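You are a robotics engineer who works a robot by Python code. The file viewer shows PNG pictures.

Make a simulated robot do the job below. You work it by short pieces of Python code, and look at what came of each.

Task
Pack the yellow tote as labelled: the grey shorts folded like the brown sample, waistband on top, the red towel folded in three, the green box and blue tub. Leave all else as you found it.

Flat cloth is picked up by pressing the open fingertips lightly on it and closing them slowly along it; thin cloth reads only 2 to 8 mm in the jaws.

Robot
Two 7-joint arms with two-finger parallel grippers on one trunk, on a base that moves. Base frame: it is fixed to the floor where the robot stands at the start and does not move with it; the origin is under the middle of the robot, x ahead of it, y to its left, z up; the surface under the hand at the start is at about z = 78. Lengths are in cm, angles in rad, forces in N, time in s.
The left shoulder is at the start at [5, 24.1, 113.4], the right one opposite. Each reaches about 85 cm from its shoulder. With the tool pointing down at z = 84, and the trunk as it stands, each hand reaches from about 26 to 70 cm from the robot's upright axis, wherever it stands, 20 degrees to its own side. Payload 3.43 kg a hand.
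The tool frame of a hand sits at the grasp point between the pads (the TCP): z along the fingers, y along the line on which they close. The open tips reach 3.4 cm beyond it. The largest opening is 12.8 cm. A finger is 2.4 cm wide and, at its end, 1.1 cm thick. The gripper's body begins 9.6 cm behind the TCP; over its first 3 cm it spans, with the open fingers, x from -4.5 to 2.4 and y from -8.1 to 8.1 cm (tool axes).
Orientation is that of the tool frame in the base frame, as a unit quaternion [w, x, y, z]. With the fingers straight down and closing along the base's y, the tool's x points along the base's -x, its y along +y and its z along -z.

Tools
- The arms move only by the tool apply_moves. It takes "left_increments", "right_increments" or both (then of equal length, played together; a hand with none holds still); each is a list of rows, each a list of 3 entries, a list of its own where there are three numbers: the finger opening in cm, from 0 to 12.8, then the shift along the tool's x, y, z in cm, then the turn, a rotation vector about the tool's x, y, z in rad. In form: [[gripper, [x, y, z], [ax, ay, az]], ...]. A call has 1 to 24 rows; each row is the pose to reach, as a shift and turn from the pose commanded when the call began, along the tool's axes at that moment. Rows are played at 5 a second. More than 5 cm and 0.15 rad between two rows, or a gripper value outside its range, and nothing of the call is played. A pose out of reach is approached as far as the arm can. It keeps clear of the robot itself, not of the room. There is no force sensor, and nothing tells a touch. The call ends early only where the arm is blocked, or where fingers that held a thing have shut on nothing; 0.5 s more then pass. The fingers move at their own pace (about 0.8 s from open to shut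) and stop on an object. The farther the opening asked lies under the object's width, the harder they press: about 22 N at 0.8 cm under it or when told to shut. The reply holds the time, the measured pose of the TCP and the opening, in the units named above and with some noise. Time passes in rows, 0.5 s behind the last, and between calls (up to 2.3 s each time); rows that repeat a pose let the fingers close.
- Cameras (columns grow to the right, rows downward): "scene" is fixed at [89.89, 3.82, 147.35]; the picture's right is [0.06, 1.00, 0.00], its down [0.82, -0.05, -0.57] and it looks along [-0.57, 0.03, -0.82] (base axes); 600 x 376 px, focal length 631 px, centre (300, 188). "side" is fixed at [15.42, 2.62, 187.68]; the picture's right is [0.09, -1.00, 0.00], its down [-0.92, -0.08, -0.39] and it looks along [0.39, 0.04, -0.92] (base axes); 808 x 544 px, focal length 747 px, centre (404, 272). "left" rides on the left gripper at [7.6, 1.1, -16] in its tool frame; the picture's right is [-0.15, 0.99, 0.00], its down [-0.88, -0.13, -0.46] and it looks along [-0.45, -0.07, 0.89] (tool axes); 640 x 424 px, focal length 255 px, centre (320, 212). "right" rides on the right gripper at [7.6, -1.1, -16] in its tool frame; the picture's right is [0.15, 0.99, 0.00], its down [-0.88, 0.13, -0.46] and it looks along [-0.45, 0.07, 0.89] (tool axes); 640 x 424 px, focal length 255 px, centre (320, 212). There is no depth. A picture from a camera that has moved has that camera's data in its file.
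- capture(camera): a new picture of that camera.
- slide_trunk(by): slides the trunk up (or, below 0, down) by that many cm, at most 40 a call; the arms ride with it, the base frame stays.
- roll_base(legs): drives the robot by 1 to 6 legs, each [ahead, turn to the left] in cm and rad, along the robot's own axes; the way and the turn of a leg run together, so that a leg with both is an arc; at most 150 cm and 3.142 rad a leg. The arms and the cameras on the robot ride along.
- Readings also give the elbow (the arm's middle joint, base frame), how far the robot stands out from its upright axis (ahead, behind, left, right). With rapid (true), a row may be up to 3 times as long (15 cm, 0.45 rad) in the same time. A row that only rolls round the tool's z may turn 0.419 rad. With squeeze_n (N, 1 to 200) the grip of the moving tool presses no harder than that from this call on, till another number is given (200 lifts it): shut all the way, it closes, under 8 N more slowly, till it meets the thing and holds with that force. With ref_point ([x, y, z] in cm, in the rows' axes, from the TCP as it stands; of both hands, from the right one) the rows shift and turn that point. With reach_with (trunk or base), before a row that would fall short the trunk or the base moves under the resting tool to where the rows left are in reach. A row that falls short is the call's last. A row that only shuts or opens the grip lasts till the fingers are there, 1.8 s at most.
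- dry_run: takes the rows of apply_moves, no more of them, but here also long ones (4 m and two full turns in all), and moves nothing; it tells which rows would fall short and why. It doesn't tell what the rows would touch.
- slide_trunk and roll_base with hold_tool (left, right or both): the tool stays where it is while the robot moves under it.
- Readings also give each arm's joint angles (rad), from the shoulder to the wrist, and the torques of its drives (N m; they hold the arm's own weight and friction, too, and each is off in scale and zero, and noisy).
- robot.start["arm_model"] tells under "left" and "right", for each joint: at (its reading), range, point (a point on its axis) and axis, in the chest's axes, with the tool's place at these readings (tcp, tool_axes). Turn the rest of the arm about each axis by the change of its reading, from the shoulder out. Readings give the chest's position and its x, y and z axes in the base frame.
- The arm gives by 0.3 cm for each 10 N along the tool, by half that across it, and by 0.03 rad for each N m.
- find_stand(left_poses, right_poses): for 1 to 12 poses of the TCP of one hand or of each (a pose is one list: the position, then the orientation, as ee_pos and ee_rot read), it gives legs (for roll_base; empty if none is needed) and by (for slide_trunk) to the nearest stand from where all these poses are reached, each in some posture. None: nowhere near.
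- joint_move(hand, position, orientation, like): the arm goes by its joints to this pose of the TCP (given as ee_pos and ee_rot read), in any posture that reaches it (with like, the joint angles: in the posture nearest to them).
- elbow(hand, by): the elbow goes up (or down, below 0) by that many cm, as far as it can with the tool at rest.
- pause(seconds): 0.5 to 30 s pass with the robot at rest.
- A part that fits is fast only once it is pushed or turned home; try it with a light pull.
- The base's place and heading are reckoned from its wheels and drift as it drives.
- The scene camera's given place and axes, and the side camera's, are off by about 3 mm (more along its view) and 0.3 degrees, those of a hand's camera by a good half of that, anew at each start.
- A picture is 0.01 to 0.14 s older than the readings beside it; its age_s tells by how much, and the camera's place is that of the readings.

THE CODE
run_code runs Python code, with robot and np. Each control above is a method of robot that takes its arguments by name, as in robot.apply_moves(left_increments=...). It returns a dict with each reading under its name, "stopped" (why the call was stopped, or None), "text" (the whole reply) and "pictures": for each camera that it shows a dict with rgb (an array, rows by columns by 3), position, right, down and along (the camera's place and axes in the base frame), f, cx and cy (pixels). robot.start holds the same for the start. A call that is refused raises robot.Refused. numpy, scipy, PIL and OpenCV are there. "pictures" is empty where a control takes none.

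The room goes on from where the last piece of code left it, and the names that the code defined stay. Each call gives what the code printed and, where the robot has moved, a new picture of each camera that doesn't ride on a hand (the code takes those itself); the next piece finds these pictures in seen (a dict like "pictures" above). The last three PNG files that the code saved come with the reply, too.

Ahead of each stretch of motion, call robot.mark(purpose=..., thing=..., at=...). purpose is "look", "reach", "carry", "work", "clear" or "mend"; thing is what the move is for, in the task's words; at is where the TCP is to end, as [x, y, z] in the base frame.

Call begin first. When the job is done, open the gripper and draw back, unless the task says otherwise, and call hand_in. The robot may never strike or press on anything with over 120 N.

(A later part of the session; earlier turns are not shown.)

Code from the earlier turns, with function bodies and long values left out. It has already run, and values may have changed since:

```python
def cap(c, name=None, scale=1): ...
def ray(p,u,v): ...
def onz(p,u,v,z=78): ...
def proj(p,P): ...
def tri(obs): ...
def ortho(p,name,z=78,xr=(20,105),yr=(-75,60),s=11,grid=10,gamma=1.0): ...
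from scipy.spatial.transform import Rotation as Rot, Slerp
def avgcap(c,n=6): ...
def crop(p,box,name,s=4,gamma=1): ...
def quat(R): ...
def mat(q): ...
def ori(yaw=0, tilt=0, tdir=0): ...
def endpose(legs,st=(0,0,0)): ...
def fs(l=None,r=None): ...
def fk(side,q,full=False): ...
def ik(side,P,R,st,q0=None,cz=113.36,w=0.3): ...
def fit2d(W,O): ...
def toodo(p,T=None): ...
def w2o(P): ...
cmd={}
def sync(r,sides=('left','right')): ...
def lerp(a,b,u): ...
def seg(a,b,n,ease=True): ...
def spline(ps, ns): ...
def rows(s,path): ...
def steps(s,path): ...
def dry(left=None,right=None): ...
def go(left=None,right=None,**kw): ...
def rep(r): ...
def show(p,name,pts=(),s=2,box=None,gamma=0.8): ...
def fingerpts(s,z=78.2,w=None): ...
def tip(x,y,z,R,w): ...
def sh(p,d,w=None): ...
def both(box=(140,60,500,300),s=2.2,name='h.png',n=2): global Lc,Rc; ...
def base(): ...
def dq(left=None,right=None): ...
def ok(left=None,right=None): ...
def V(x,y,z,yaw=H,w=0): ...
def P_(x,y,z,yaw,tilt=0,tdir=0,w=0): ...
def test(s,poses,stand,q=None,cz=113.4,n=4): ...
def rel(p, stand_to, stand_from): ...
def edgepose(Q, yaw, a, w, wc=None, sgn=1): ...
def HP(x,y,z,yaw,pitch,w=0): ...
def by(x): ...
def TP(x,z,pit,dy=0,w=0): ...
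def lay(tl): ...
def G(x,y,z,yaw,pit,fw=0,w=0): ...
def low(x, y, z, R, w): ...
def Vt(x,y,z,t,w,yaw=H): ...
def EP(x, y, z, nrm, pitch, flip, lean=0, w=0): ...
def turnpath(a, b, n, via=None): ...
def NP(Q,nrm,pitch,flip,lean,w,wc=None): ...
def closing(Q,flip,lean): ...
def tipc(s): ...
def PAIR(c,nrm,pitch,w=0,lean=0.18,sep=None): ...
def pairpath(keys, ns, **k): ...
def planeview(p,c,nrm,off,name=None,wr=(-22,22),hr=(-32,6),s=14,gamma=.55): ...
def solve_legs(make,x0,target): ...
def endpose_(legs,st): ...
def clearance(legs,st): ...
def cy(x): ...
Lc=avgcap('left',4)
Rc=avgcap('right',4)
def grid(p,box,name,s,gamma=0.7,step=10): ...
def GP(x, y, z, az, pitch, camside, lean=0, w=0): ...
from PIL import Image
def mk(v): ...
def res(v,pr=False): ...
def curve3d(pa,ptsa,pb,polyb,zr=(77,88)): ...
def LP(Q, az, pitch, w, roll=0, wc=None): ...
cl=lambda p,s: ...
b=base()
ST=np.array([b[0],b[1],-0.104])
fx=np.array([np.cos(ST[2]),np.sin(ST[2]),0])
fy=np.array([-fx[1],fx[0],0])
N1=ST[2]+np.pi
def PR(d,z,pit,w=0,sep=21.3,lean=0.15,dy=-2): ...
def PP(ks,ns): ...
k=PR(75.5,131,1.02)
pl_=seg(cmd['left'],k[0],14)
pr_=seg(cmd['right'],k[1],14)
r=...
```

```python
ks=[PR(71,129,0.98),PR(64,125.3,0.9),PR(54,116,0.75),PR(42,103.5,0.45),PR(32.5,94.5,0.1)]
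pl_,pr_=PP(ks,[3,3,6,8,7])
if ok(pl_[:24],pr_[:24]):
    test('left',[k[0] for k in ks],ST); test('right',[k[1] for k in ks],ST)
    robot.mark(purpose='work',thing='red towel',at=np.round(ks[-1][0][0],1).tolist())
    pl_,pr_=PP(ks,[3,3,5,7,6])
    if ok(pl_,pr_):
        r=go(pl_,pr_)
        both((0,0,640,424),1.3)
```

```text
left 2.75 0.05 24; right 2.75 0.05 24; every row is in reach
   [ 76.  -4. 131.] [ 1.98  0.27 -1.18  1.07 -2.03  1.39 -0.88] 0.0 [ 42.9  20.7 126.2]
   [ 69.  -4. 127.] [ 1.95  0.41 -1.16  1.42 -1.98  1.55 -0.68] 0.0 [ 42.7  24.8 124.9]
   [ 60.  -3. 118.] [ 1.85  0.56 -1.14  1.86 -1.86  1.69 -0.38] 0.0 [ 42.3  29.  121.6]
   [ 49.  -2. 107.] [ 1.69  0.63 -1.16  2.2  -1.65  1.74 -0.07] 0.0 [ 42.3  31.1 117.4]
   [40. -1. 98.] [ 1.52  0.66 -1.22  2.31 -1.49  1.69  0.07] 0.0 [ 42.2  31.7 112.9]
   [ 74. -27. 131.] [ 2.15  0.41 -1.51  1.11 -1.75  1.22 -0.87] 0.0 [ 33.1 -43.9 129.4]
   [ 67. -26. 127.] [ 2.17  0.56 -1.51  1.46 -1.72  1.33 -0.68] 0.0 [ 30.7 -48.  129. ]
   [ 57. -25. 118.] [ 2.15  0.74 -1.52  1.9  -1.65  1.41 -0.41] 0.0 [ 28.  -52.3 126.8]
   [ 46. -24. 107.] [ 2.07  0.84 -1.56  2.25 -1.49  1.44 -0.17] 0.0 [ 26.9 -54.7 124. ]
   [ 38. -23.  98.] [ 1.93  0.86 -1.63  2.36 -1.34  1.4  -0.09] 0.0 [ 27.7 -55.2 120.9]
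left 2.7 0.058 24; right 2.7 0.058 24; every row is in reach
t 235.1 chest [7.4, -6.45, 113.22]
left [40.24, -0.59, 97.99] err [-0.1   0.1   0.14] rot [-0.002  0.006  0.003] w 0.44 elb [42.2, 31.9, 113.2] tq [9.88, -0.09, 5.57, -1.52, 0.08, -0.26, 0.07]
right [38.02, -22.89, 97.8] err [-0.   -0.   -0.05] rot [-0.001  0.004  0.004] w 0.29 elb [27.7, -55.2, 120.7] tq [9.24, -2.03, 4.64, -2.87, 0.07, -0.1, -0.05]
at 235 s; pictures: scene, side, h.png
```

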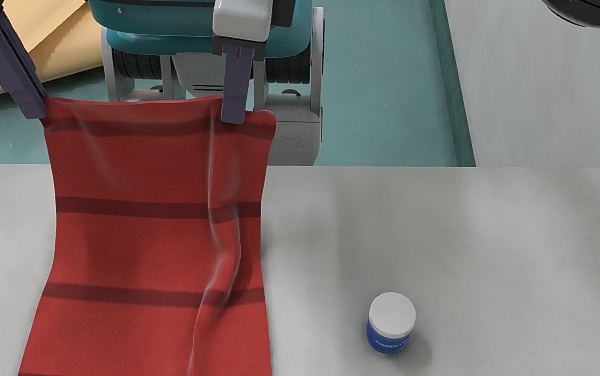

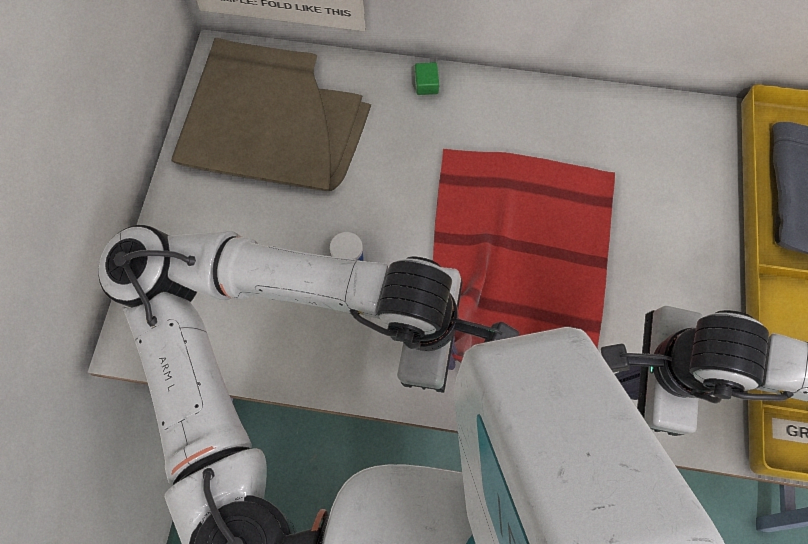

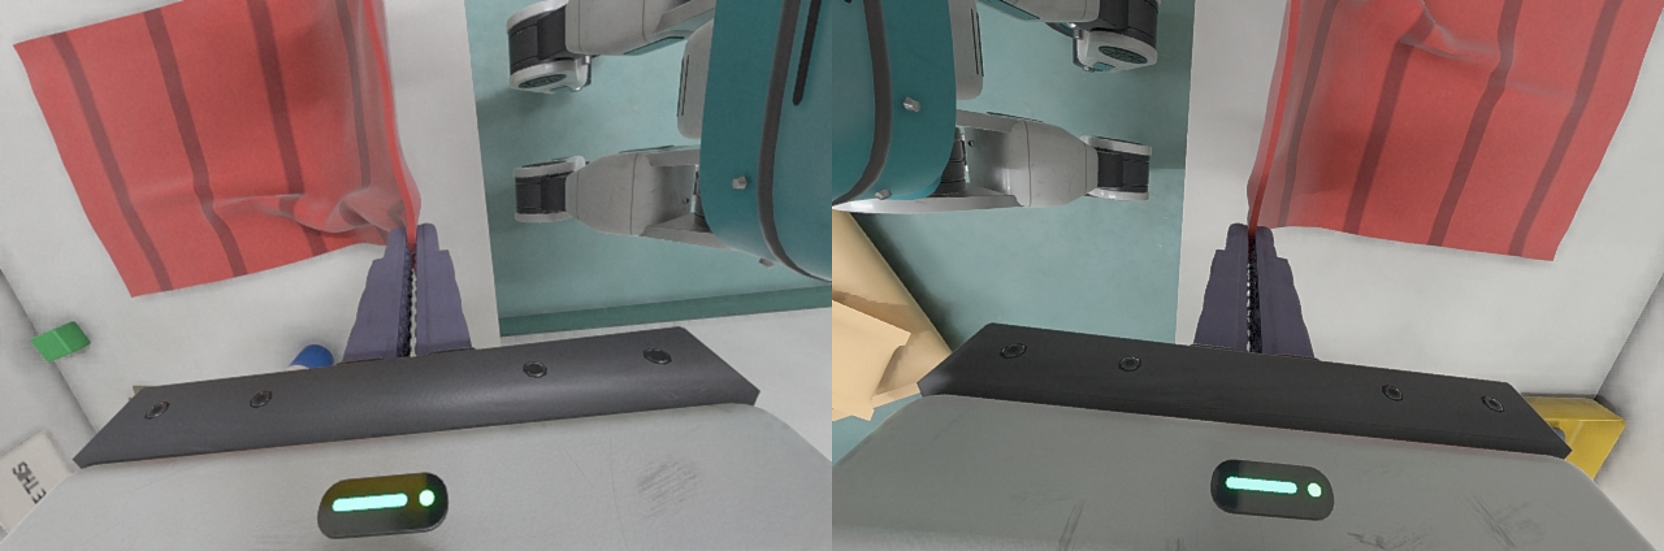

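```python
def torel(p,st=None):
    st=ST if st is None else st
    R=Rot.from_euler('z',-st[2]).as_matrix(); return toodo(p,(R,-R@np.r_[st[:2],0]))
def shots(n=4):
    global Lc,Rc,Cc,Sc
    Lc=avgcap('left',n);Rc=avgcap('right',n);Cc=toodo(avgcap('side',n));Sc=toodo(avgcap('scene',n));Sc['cx']-=7.3;Sc['cy']+=1
def plan4(xr=(25,80),yr=(-24,20),z=78.4,s=12,name='o.png',cams='CSLR'):
    ims=[np.array(ortho(torel({'C':Cc,'S':Sc,'L':Lc,'R':Rc}[k]),None,z,xr,yr,s,5,0.7)) for k in cams]
    im=np.vstack([np.hstack(ims[:2]),np.hstack(ims[2:])]) if len(ims)==4 else np.hstack(ims)
    Image.fromarray(im).save(name)
shots(); plan4(s=14)
crop(Sc,(0,70,320,376),'s.png',3.5,0.6)
```

```text
at 236 s; pictures: o.png, s.png
```

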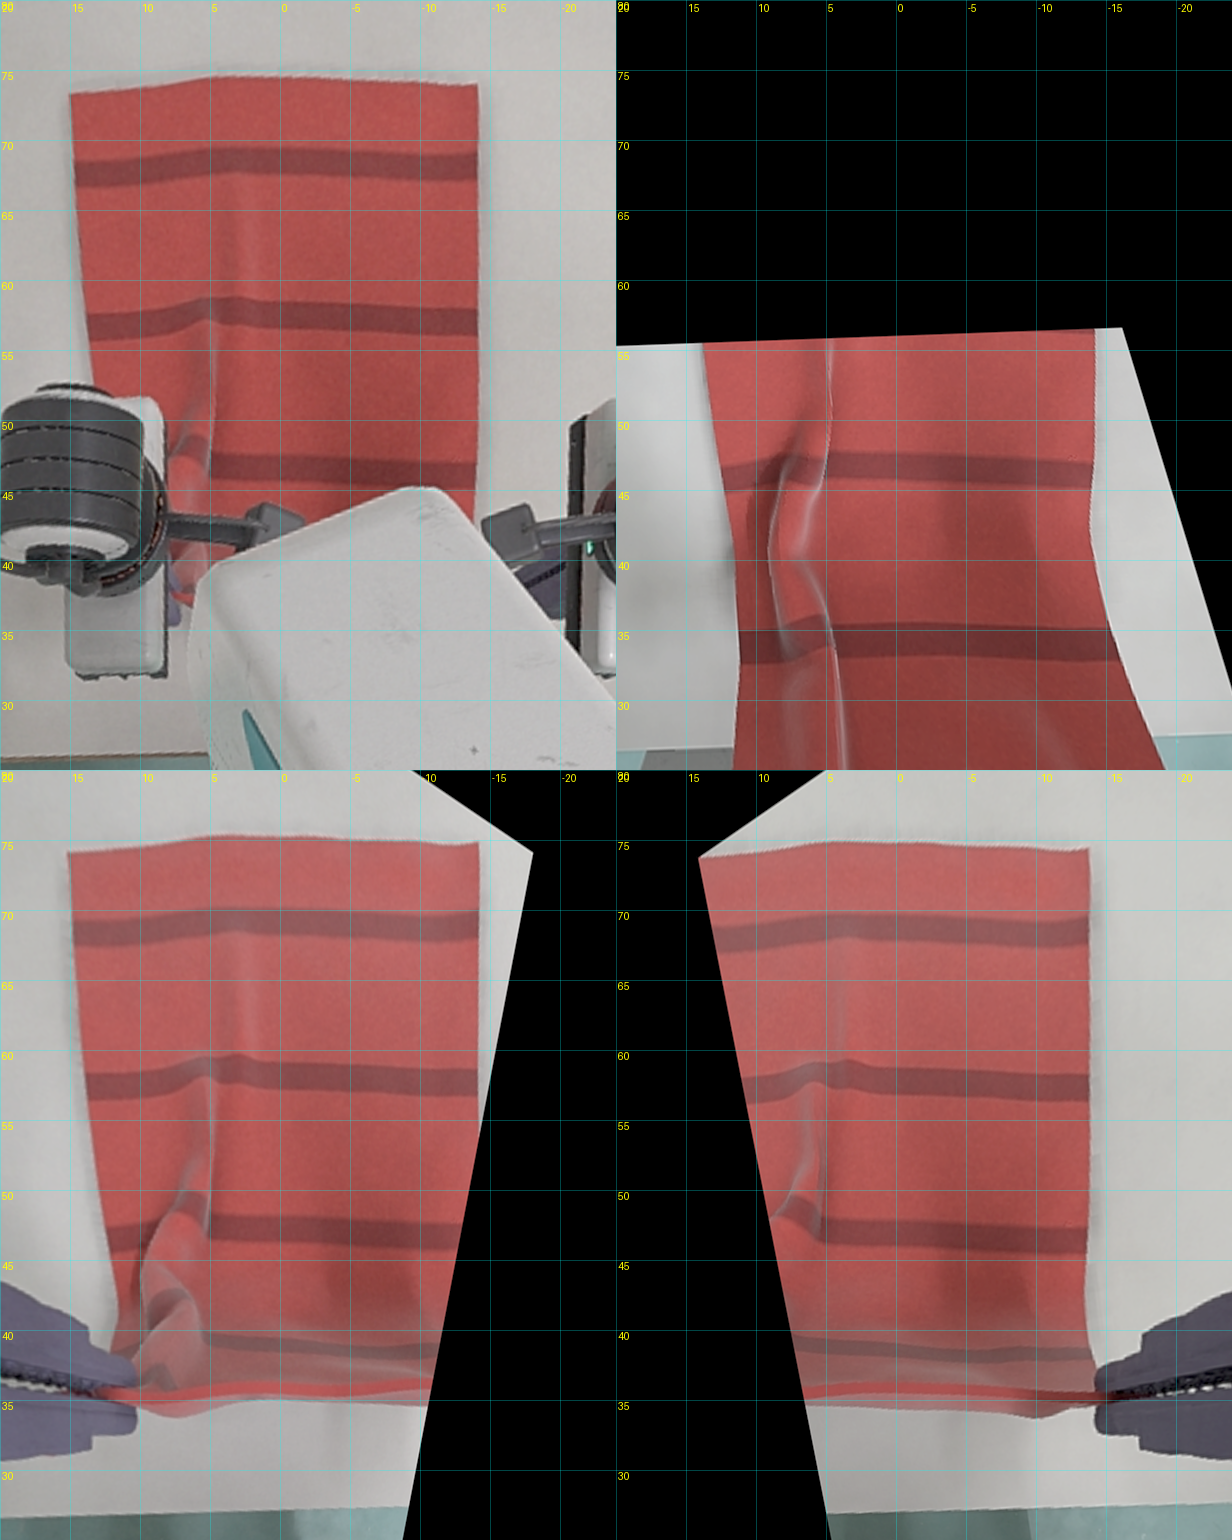

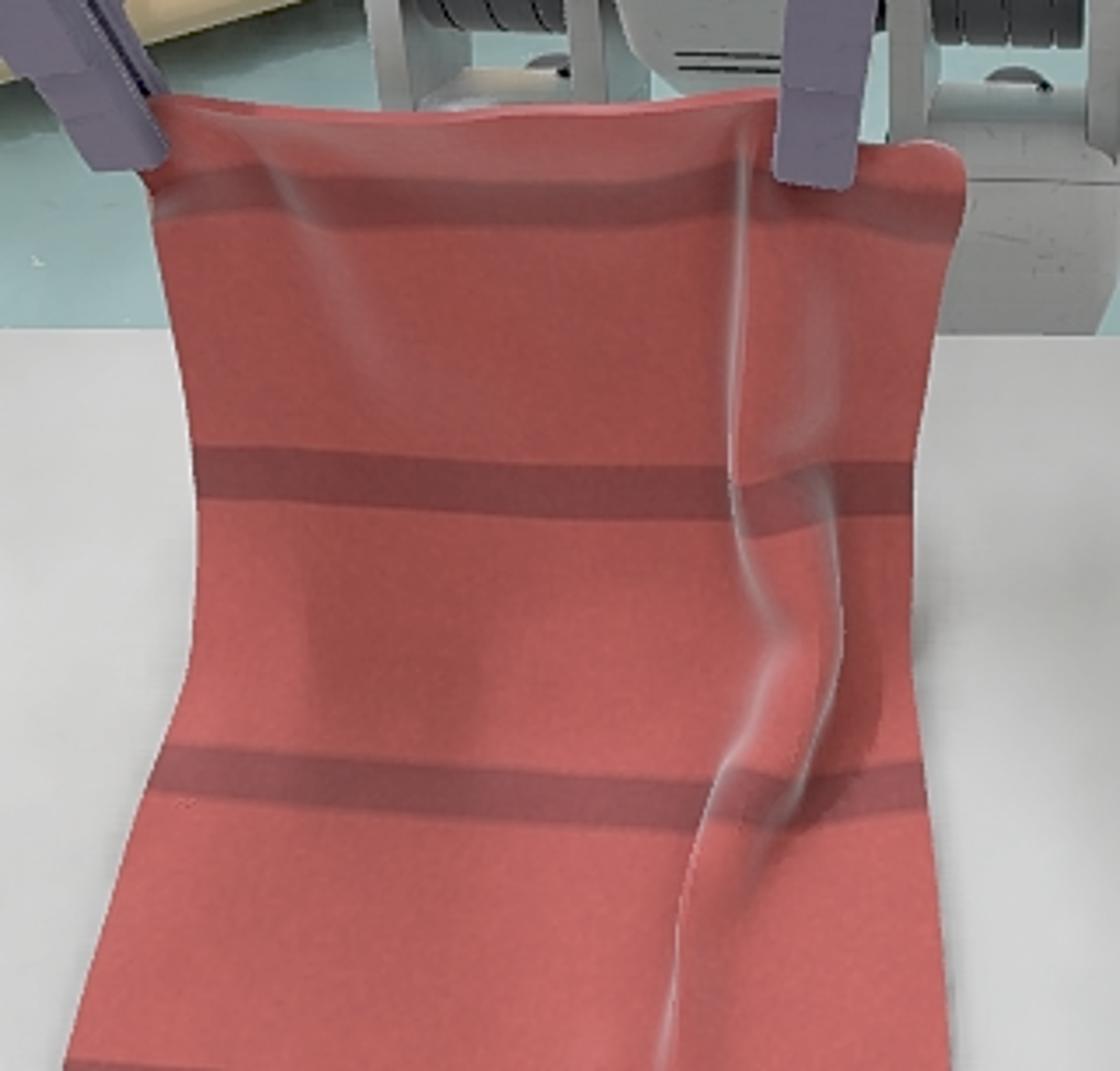

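```python
def PQ(d,z,pit,yl=10.6,yr=-12.65,ll=-0.25,lr=0.22,w=0,dzl=0,ddl=0):
    o=np.r_[ST[:2],z]+d*fx
    return EP(*(o+yl*fy+[0,0,dzl]+ddl*fx),N1,pit,0,ll,w),EP(*(o+yr*fy),N1,pit,1,-lr,w)
ks=[PQ(41,103,0.4,10,ll=-0.1),PQ(52,113,0.65)]
pl_,pr_=PP(ks,[6,7])
print([round(float(np.linalg.norm(cl(p,1)-cl(q,-1))),1) for p,q in zip(pl_,pr_)])
if ok(pl_,pr_):
    robot.mark(purpose='mend',thing='red towel',at=np.round(ks[-1][0][0],1).tolist())
    r=go(pl_,pr_)
    shots(2); Image.fromarray(np.hstack([np.array(crop(p,(0,0,640,300),'t.jpg',1.3,0.75)) for p in(Lc,Rc)])).save('h.png')
```

```text
[11.7, 11.4, 11.0, 10.7, 10.4, 10.2, 10.0, 9.8, 9.6, 9.3, 9.1, 8.9, 8.7]
left 2.08 0.065 13; right 2.08 0.051 13; every row is in reach
t 239.7 chest [7.4, -6.45, 113.27]
left [58.11, -1.9, 115.68] err [-0.04  0.05  0.06] rot [0.001 0.003 0.   ] w 0.44 elb [39.8, 23.3, 130.8] tq [11.82, 0.3, 5.47, -4.03, -0.83, 0.21, 0.04]
right [55.7, -24.94, 115.61] err [-0.03  0.03 -0.03] rot [ 0.002  0.003 -0.004] w 0.29 elb [27.3, -53.7, 125.2] tq [11.06, -0.93, 5.67, -3.19, -0.74, -0.36, -0.04]
at 240 s; pictures: scene, side, h.png
```

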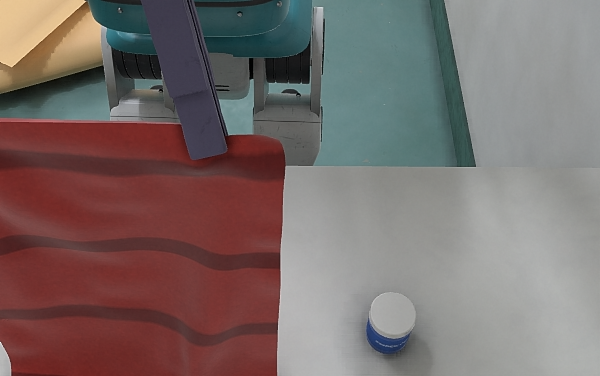

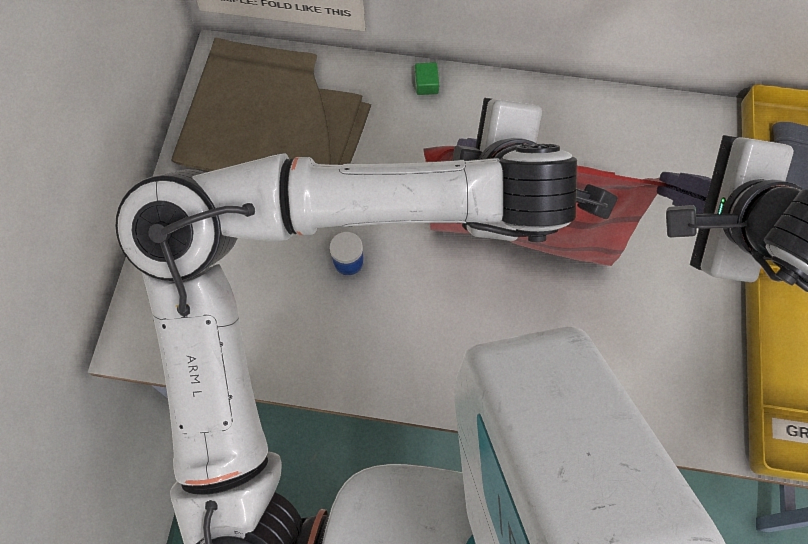

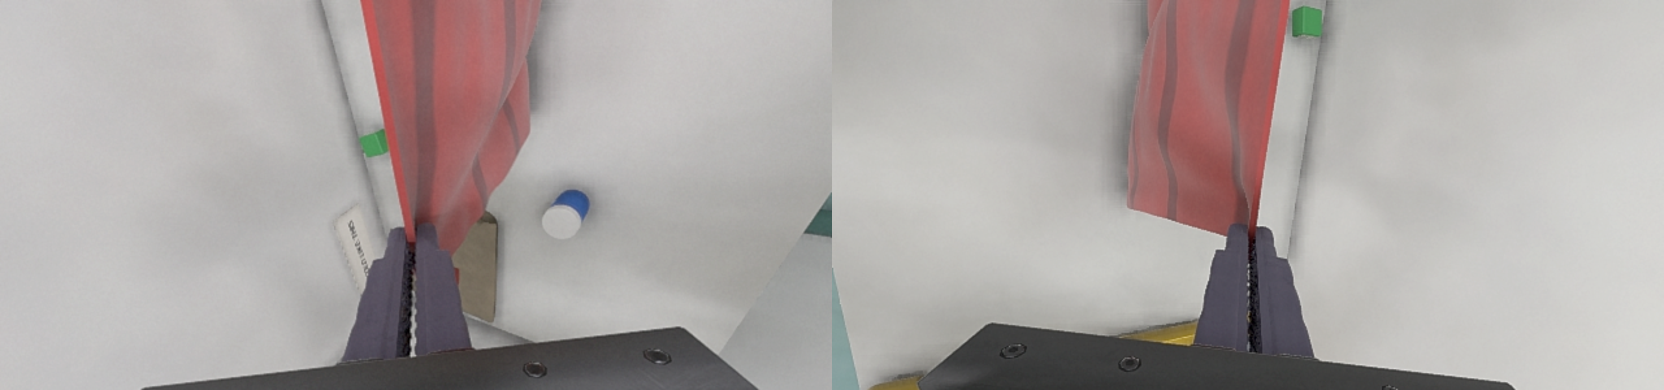

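```python
ks=[PQ(42,103.5,0.45),PQ(31.5,94.3,0.12)]
pl_,pr_=PP(ks,[7,8])
test('left',[k[0] for k in ks],ST); test('right',[k[1] for k in ks],ST)
if ok(pl_,pr_):
    robot.mark(purpose='work',thing='red towel',at=np.round(ks[-1][0][0],1).tolist())
    r=go(pl_,pr_)
    shots(3); plan4(s=12); crop(Sc,(0,70,320,376),'s.png',3,0.6)
```

```text
[ 49.  -1. 106.] [ 2.13  0.39 -1.64  2.04 -1.47  1.75  0.08] 0.0 [ 40.8  24.2 128.9]
   [39.  0. 98.] [ 1.97  0.37 -1.67  2.19 -1.3   1.67  0.22] 0.0 [ 43.1  23.4 124.7]
   [ 46. -24. 106.] [ 2.05  0.91 -1.55  2.26 -1.48  1.38 -0.22] 0.0 [ 25.6 -56.  122.9]
   [ 37. -23.  98.] [ 1.92  0.95 -1.63  2.43 -1.37  1.34 -0.1 ] 0.0 [ 25.7 -56.8 120. ]
left 1.98 0.041 15; right 1.98 0.041 15; every row is in reach
t 244.8 chest [7.4, -6.44, 113.19]
left [39.22, 0.05, 97.69] err [-0.13  0.03  0.12] rot [-0.001  0.     0.002] w 0.44 elb [42.5, 23.3, 126.0] tq [9.98, 0.96, 5.29, -2.69, -0.08, 0.32, -0.06]
right [36.91, -22.99, 97.53] err [-0.03  0.02 -0.06] rot [ 0.001 -0.001 -0.002] w 0.29 elb [25.7, -56.8, 119.8] tq [9.02, -2.28, 4.89, -3.04, 0.01, -0.15, -0.09]
at 245 s; pictures: scene, side, o.png, s.png
```

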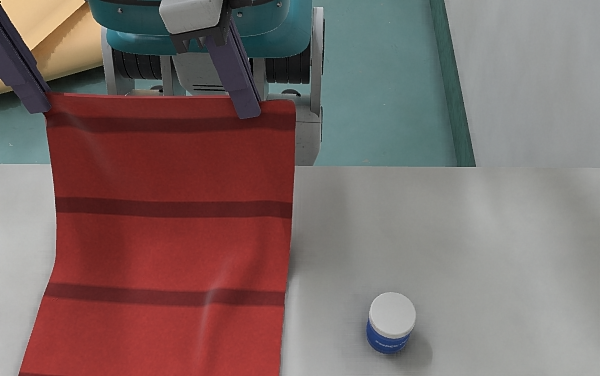

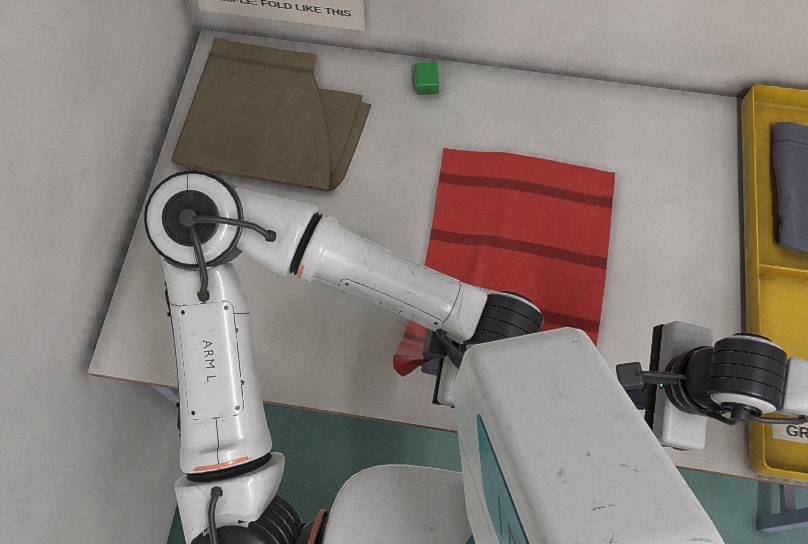

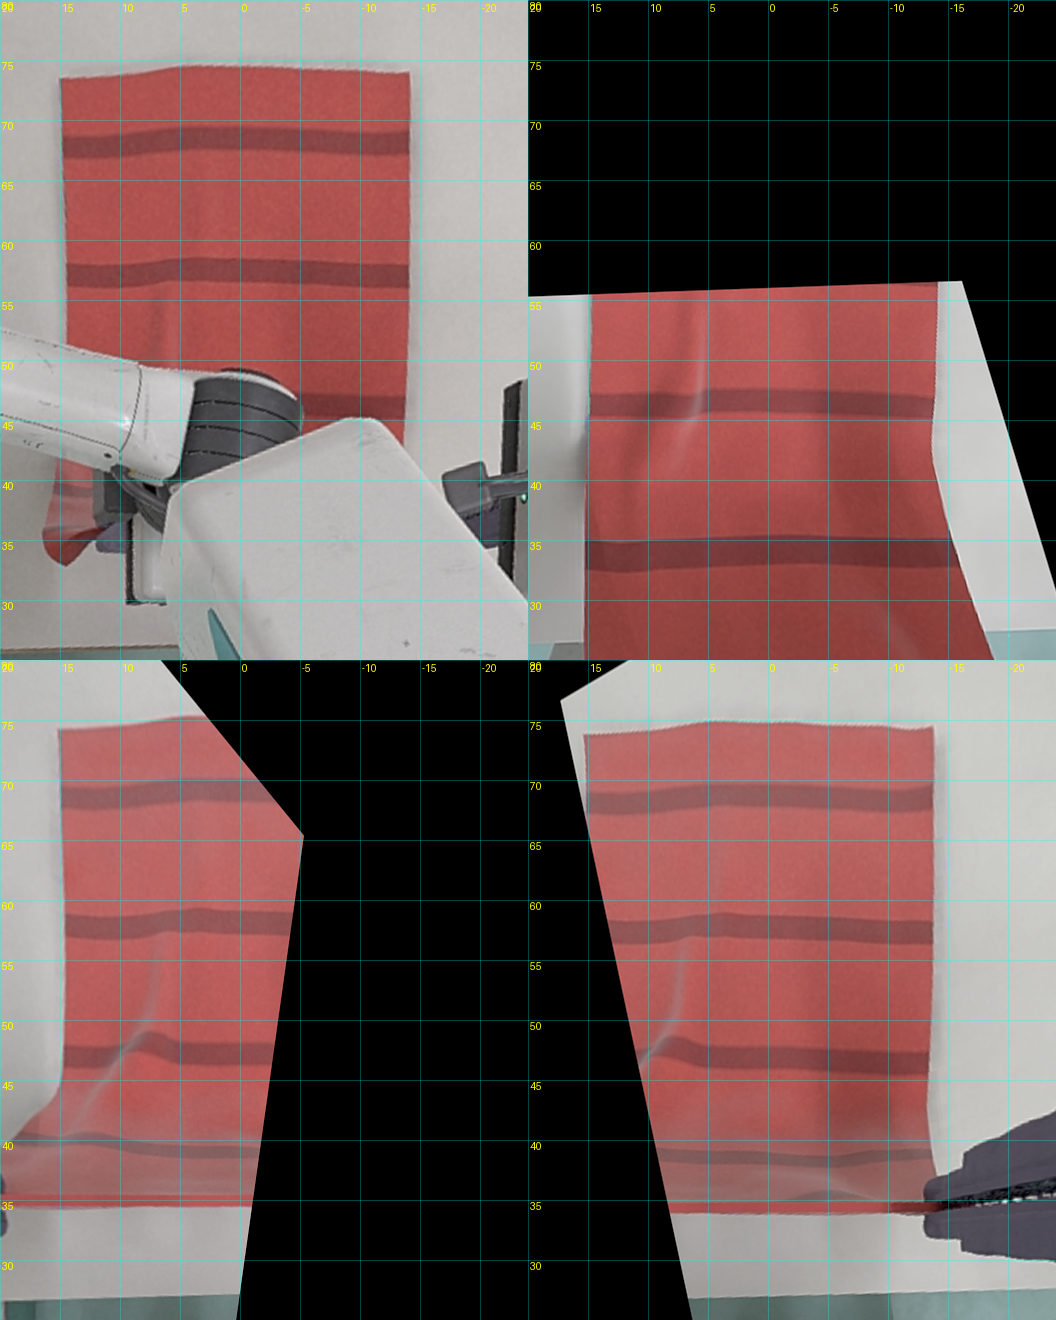

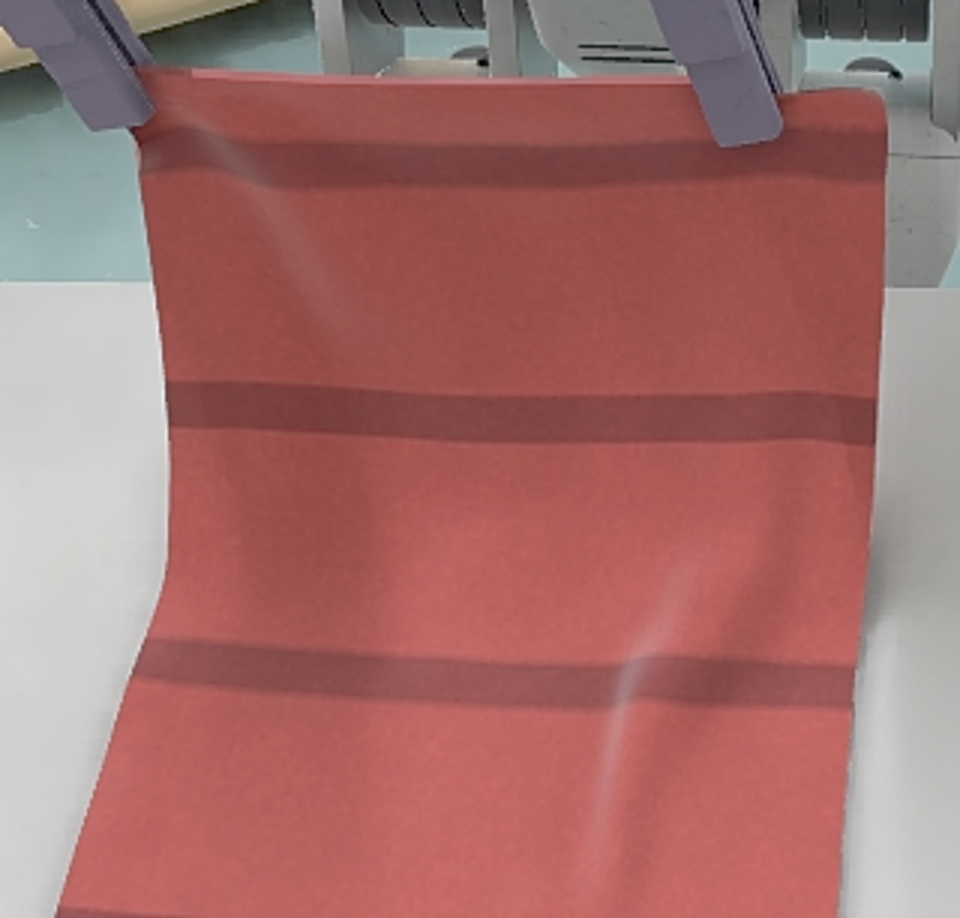

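```python
robot.mark(purpose='work',thing='red towel',at=np.round(PQ(52.4,80,-0.75)[0][0],1).tolist())
r=robot.roll_base(legs=[[11.0,0.0]]); sync(r); b=base(); print(b,r['stopped'])
shots(2); plan4(s=10)
print(onz(Lc,*proj(Lc,np.array([59.96,14.98,83.5])),83.5))
for s_ in('left','right'):
    t=tipc(s_)-np.r_[ST[:2],0]; print(t@fx,t@fy,t[2])
ks=[PQ(47.8,88.5,-0.3,10.4,-12.9),PQ(51.2,82.8,-0.62,10.2,-13.05),PQ(52.4,80.0,-0.78,10.2,-13.05)]
test('left',[k[0] for k in ks],b); test('right',[k[1] for k in ks],b)
```

```text
(18.51, -7.58, np.float64(-0.10700200030398474)) None
[59.96105834 14.98024881 83.5       ]
42.56507632715926 10.585883808228852 94.44574693479352
42.642923403369544 -12.627728877539969 94.25865217317353
   [57. -2. 92.] [ 1.75  0.32 -1.79  1.65 -1.19  1.72 -0.3 ] 0.0 [ 56.4  20.4 118.4]
   [61. -3. 85.] [ 1.53  0.11 -1.84  1.03 -1.14  1.89 -0.72] 0.0 [ 57.   13.9 111.6]
   [63. -3. 82.] [ 1.46 -0.16 -2.24  0.49 -0.84  1.98 -1.09] 0.0 [ 55.2   6.1 108.9]
   [ 55. -25.  92.] [ 1.67  0.77 -1.68  1.85 -1.15  1.46 -0.49] 0.0 [ 42.3 -54.6 115.5]
   [ 59. -26.  86.] [ 1.48  0.51 -1.72  1.27 -1.    1.66 -0.78] 0.0 [ 47.1 -48.5 110.6]
   [ 60. -26.  82.] [ 1.38  0.33 -1.74  0.87 -0.96  1.82 -0.94] 0.0 [ 49.2 -43.3 107.4]
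at 247 s; pictures: scene, side, o.png
```

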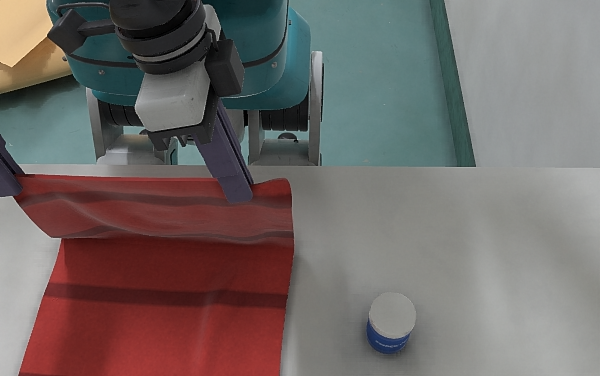

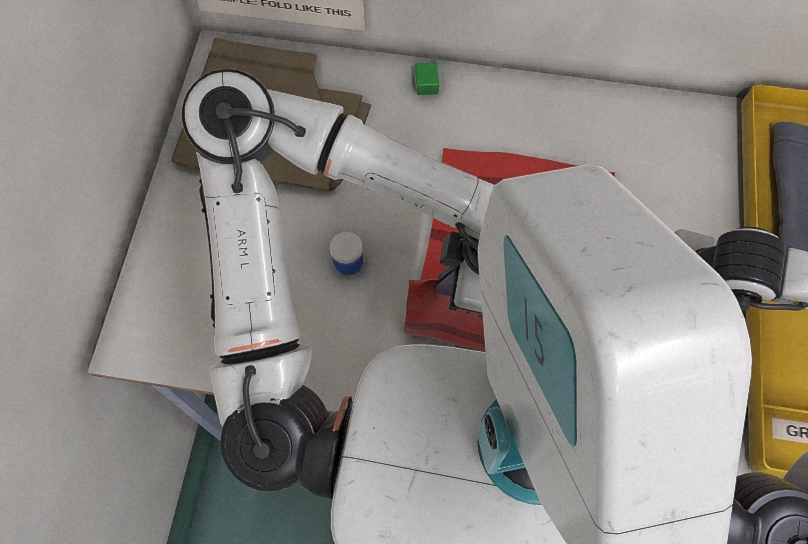

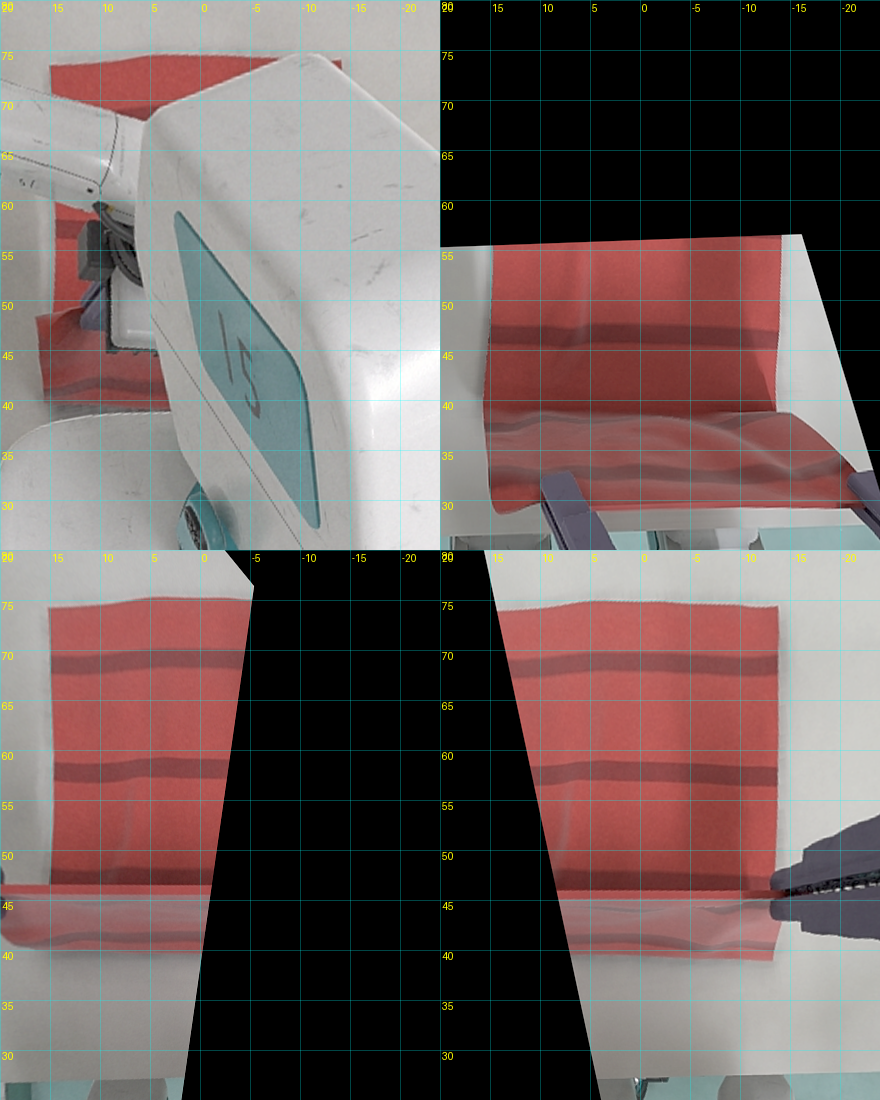

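```python
ks=[PQ(47.8,88.5,-0.25,10.45,-12.8),PQ(51.2,82.8,-0.52,10.35,-12.85,ll=-0.22),PQ(52.5,79.9,-0.65,10.3,-12.85,ll=-0.2)]
test('left',[k[0] for k in ks],b); test('right',[k[1] for k in ks],b)
pl_,pr_=PP(ks,[5,5,4])
if ok(pl_,pr_):
    r=go(pl_,pr_)
    shots(3); plan4(xr=(30,78),s=14,z=78.8,cams='SLR'); Image.fromarray(np.hstack([np.array(crop(p,(100,0,600,330),'t.jpg',1.6,0.75)) for p in(Lc,Rc)])).save('h.png')
```

```text
[57. -2. 92.] [ 1.77  0.33 -1.8   1.71 -1.22  1.69 -0.26] 0.0 [ 56.2  20.8 119. ]
   [61. -2. 86.] [ 1.57  0.19 -1.84  1.21 -1.17  1.79 -0.63] 0.0 [ 57.1  16.5 112.9]
   [63. -3. 83.] [ 1.46  0.07 -1.86  0.86 -1.15  1.88 -0.84] 0.0 [ 56.7  12.7 109.5]
   [ 54. -25.  92.] [ 1.68  0.78 -1.69  1.91 -1.19  1.42 -0.47] 0.0 [ 41.8 -54.9 115.8]
   [ 59. -25.  86.] [ 1.51  0.57 -1.73  1.41 -1.06  1.57 -0.73] 0.0 [ 46.2 -50.  111.5]
   [ 60. -26.  83.] [ 1.42  0.43 -1.74  1.1  -1.01  1.68 -0.87] 0.0 [ 48.2 -46.3 108.8]
left 1.9 0.073 14; right 1.86 0.074 14; every row is in reach
t 251.5 chest [18.5, -7.58, 113.19]
left [62.65, -2.59, 82.56] err [ 0.03 -0.04  0.01] rot [ 0.002 -0.004 -0.003] w 0.44 elb [56.7, 12.7, 109.4] tq [16.17, -0.17, 4.8, -0.72, 0.12, 0.36, 0.06]
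right [60.2, -25.58, 82.64] err [-0.    0.06  0.1 ] rot [-0.002  0.001  0.   ] w 0.31 elb [48.2, -46.3, 108.8] tq [14.2, 0.61, 4.33, -0.81, 0.13, 0.6, -0.02]
at 252 s; pictures: scene, side, o.png, h.png
```

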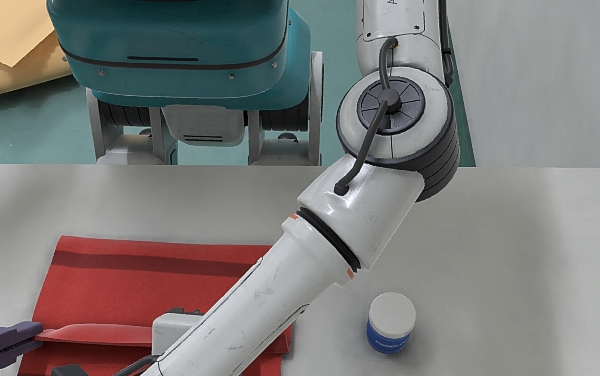

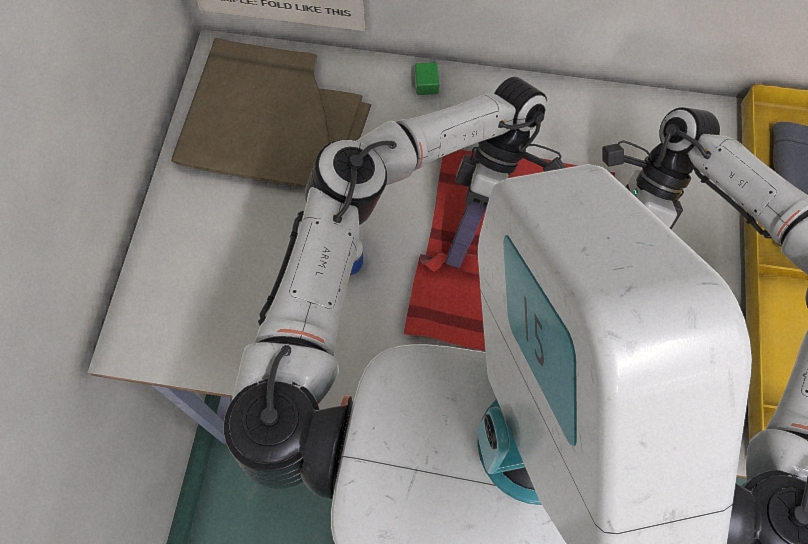

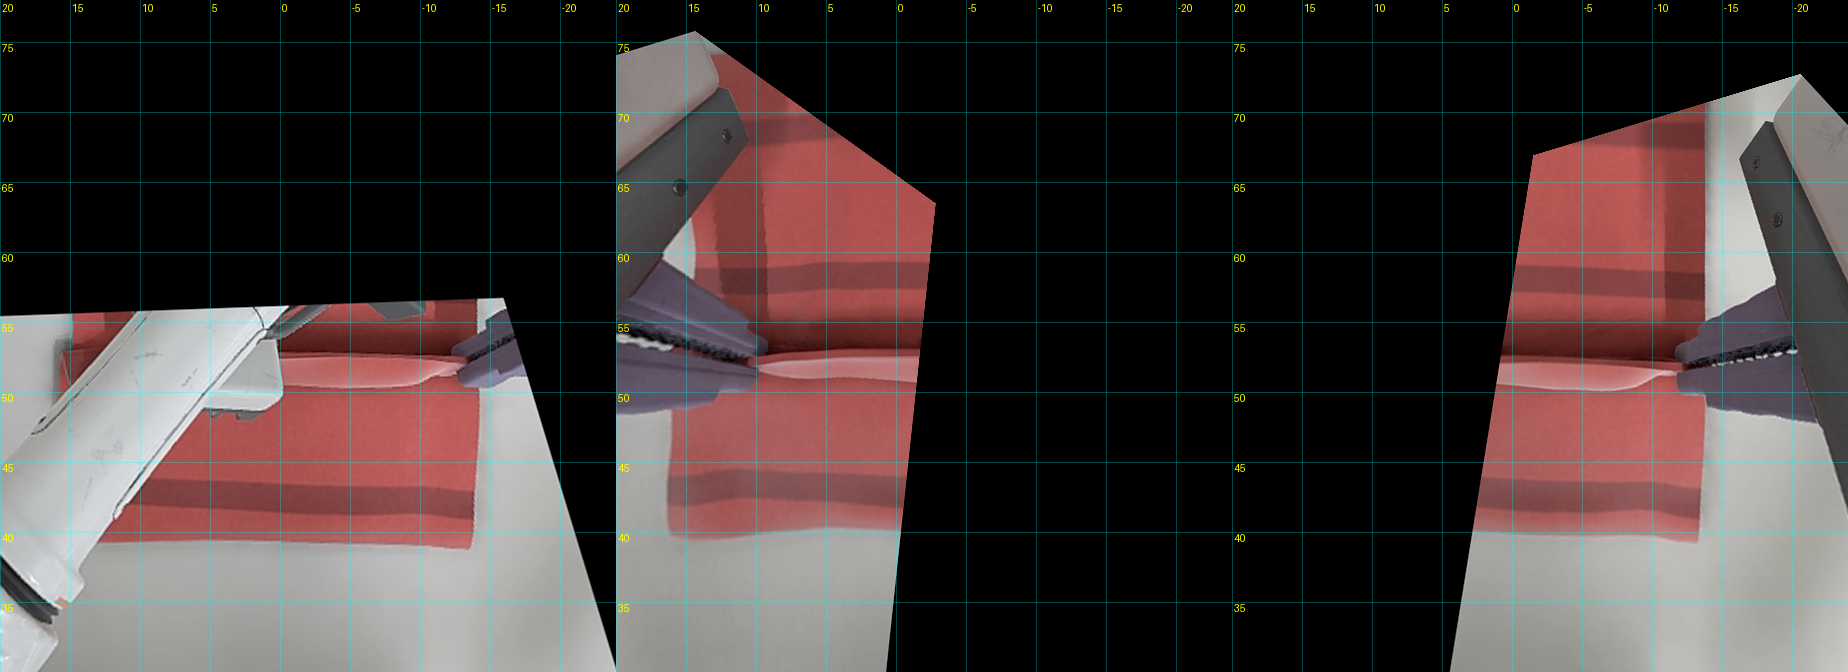

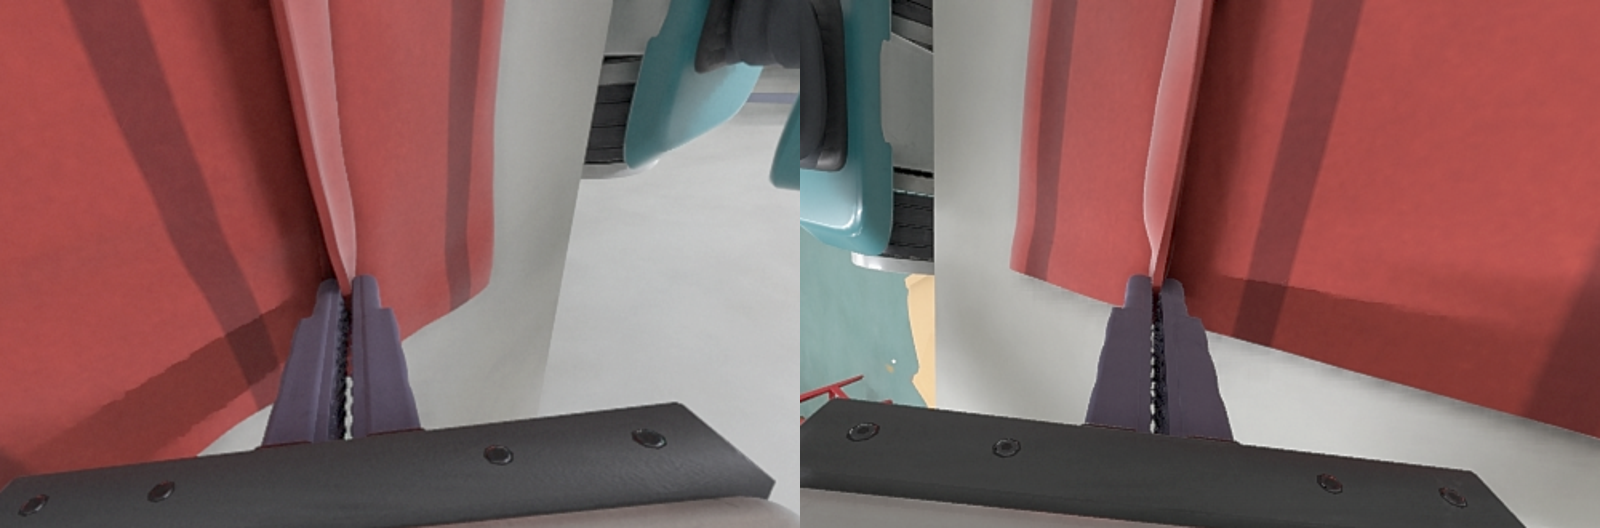

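```python
A_=dict(yl=10.2,yr=-12.9)
ks=[PQ(50,86,-0.45,**A_),PQ(45,92,-0.2,**A_),PQ(41.0,93.9,-0.05,**A_),PQ(44.2,90.9,-0.2,**A_),PQ(48.2,86.7,-0.42,**A_),PQ(51.4,82.4,-0.58,ll=-0.22,**A_),PQ(52.8,80.0,-0.66,ll=-0.2,**A_)]
pl_,pr_=PP(ks,[4,3,4,4,3,3,3])
if ok(pl_,pr_):
    robot.mark(purpose='mend',thing='red towel',at=np.round(ks[-1][0][0],1).tolist())
    r=go(pl_,pr_)
    shots(3); plan4(xr=(30,78),s=14,z=78.8,cams='SLR'); Image.fromarray(np.hstack([np.array(crop(p,(100,0,600,330),'t.jpg',1.6,0.75)) for p in(Lc,Rc)])).save('h.png')
    crop(Cc,(390,200,510,360),'c.png',6,0.7)
```

```text
left 3.29 0.083 24; right 3.29 0.083 24; every row is in reach
t 257.0 chest [18.5, -7.59, 113.24]
left [62.95, -2.7, 82.75] err [ 0.01 -0.02  0.12] rot [-0.001 -0.005 -0.002] w 0.44 elb [56.7, 12.2, 109.5] tq [16.16, -0.44, 4.01, -1.08, -0.12, 0.17, -0.01]
right [60.42, -25.68, 82.66] err [-0.1   0.04  0.04] rot [-0.002 -0.005 -0.002] w 0.29 elb [48.4, -46.0, 109.0] tq [15.79, 0.94, 4.83, -0.54, 0.5, 0.45, 0.07]
at 257 s; pictures: scene, side, o.png, h.png, c.png
```

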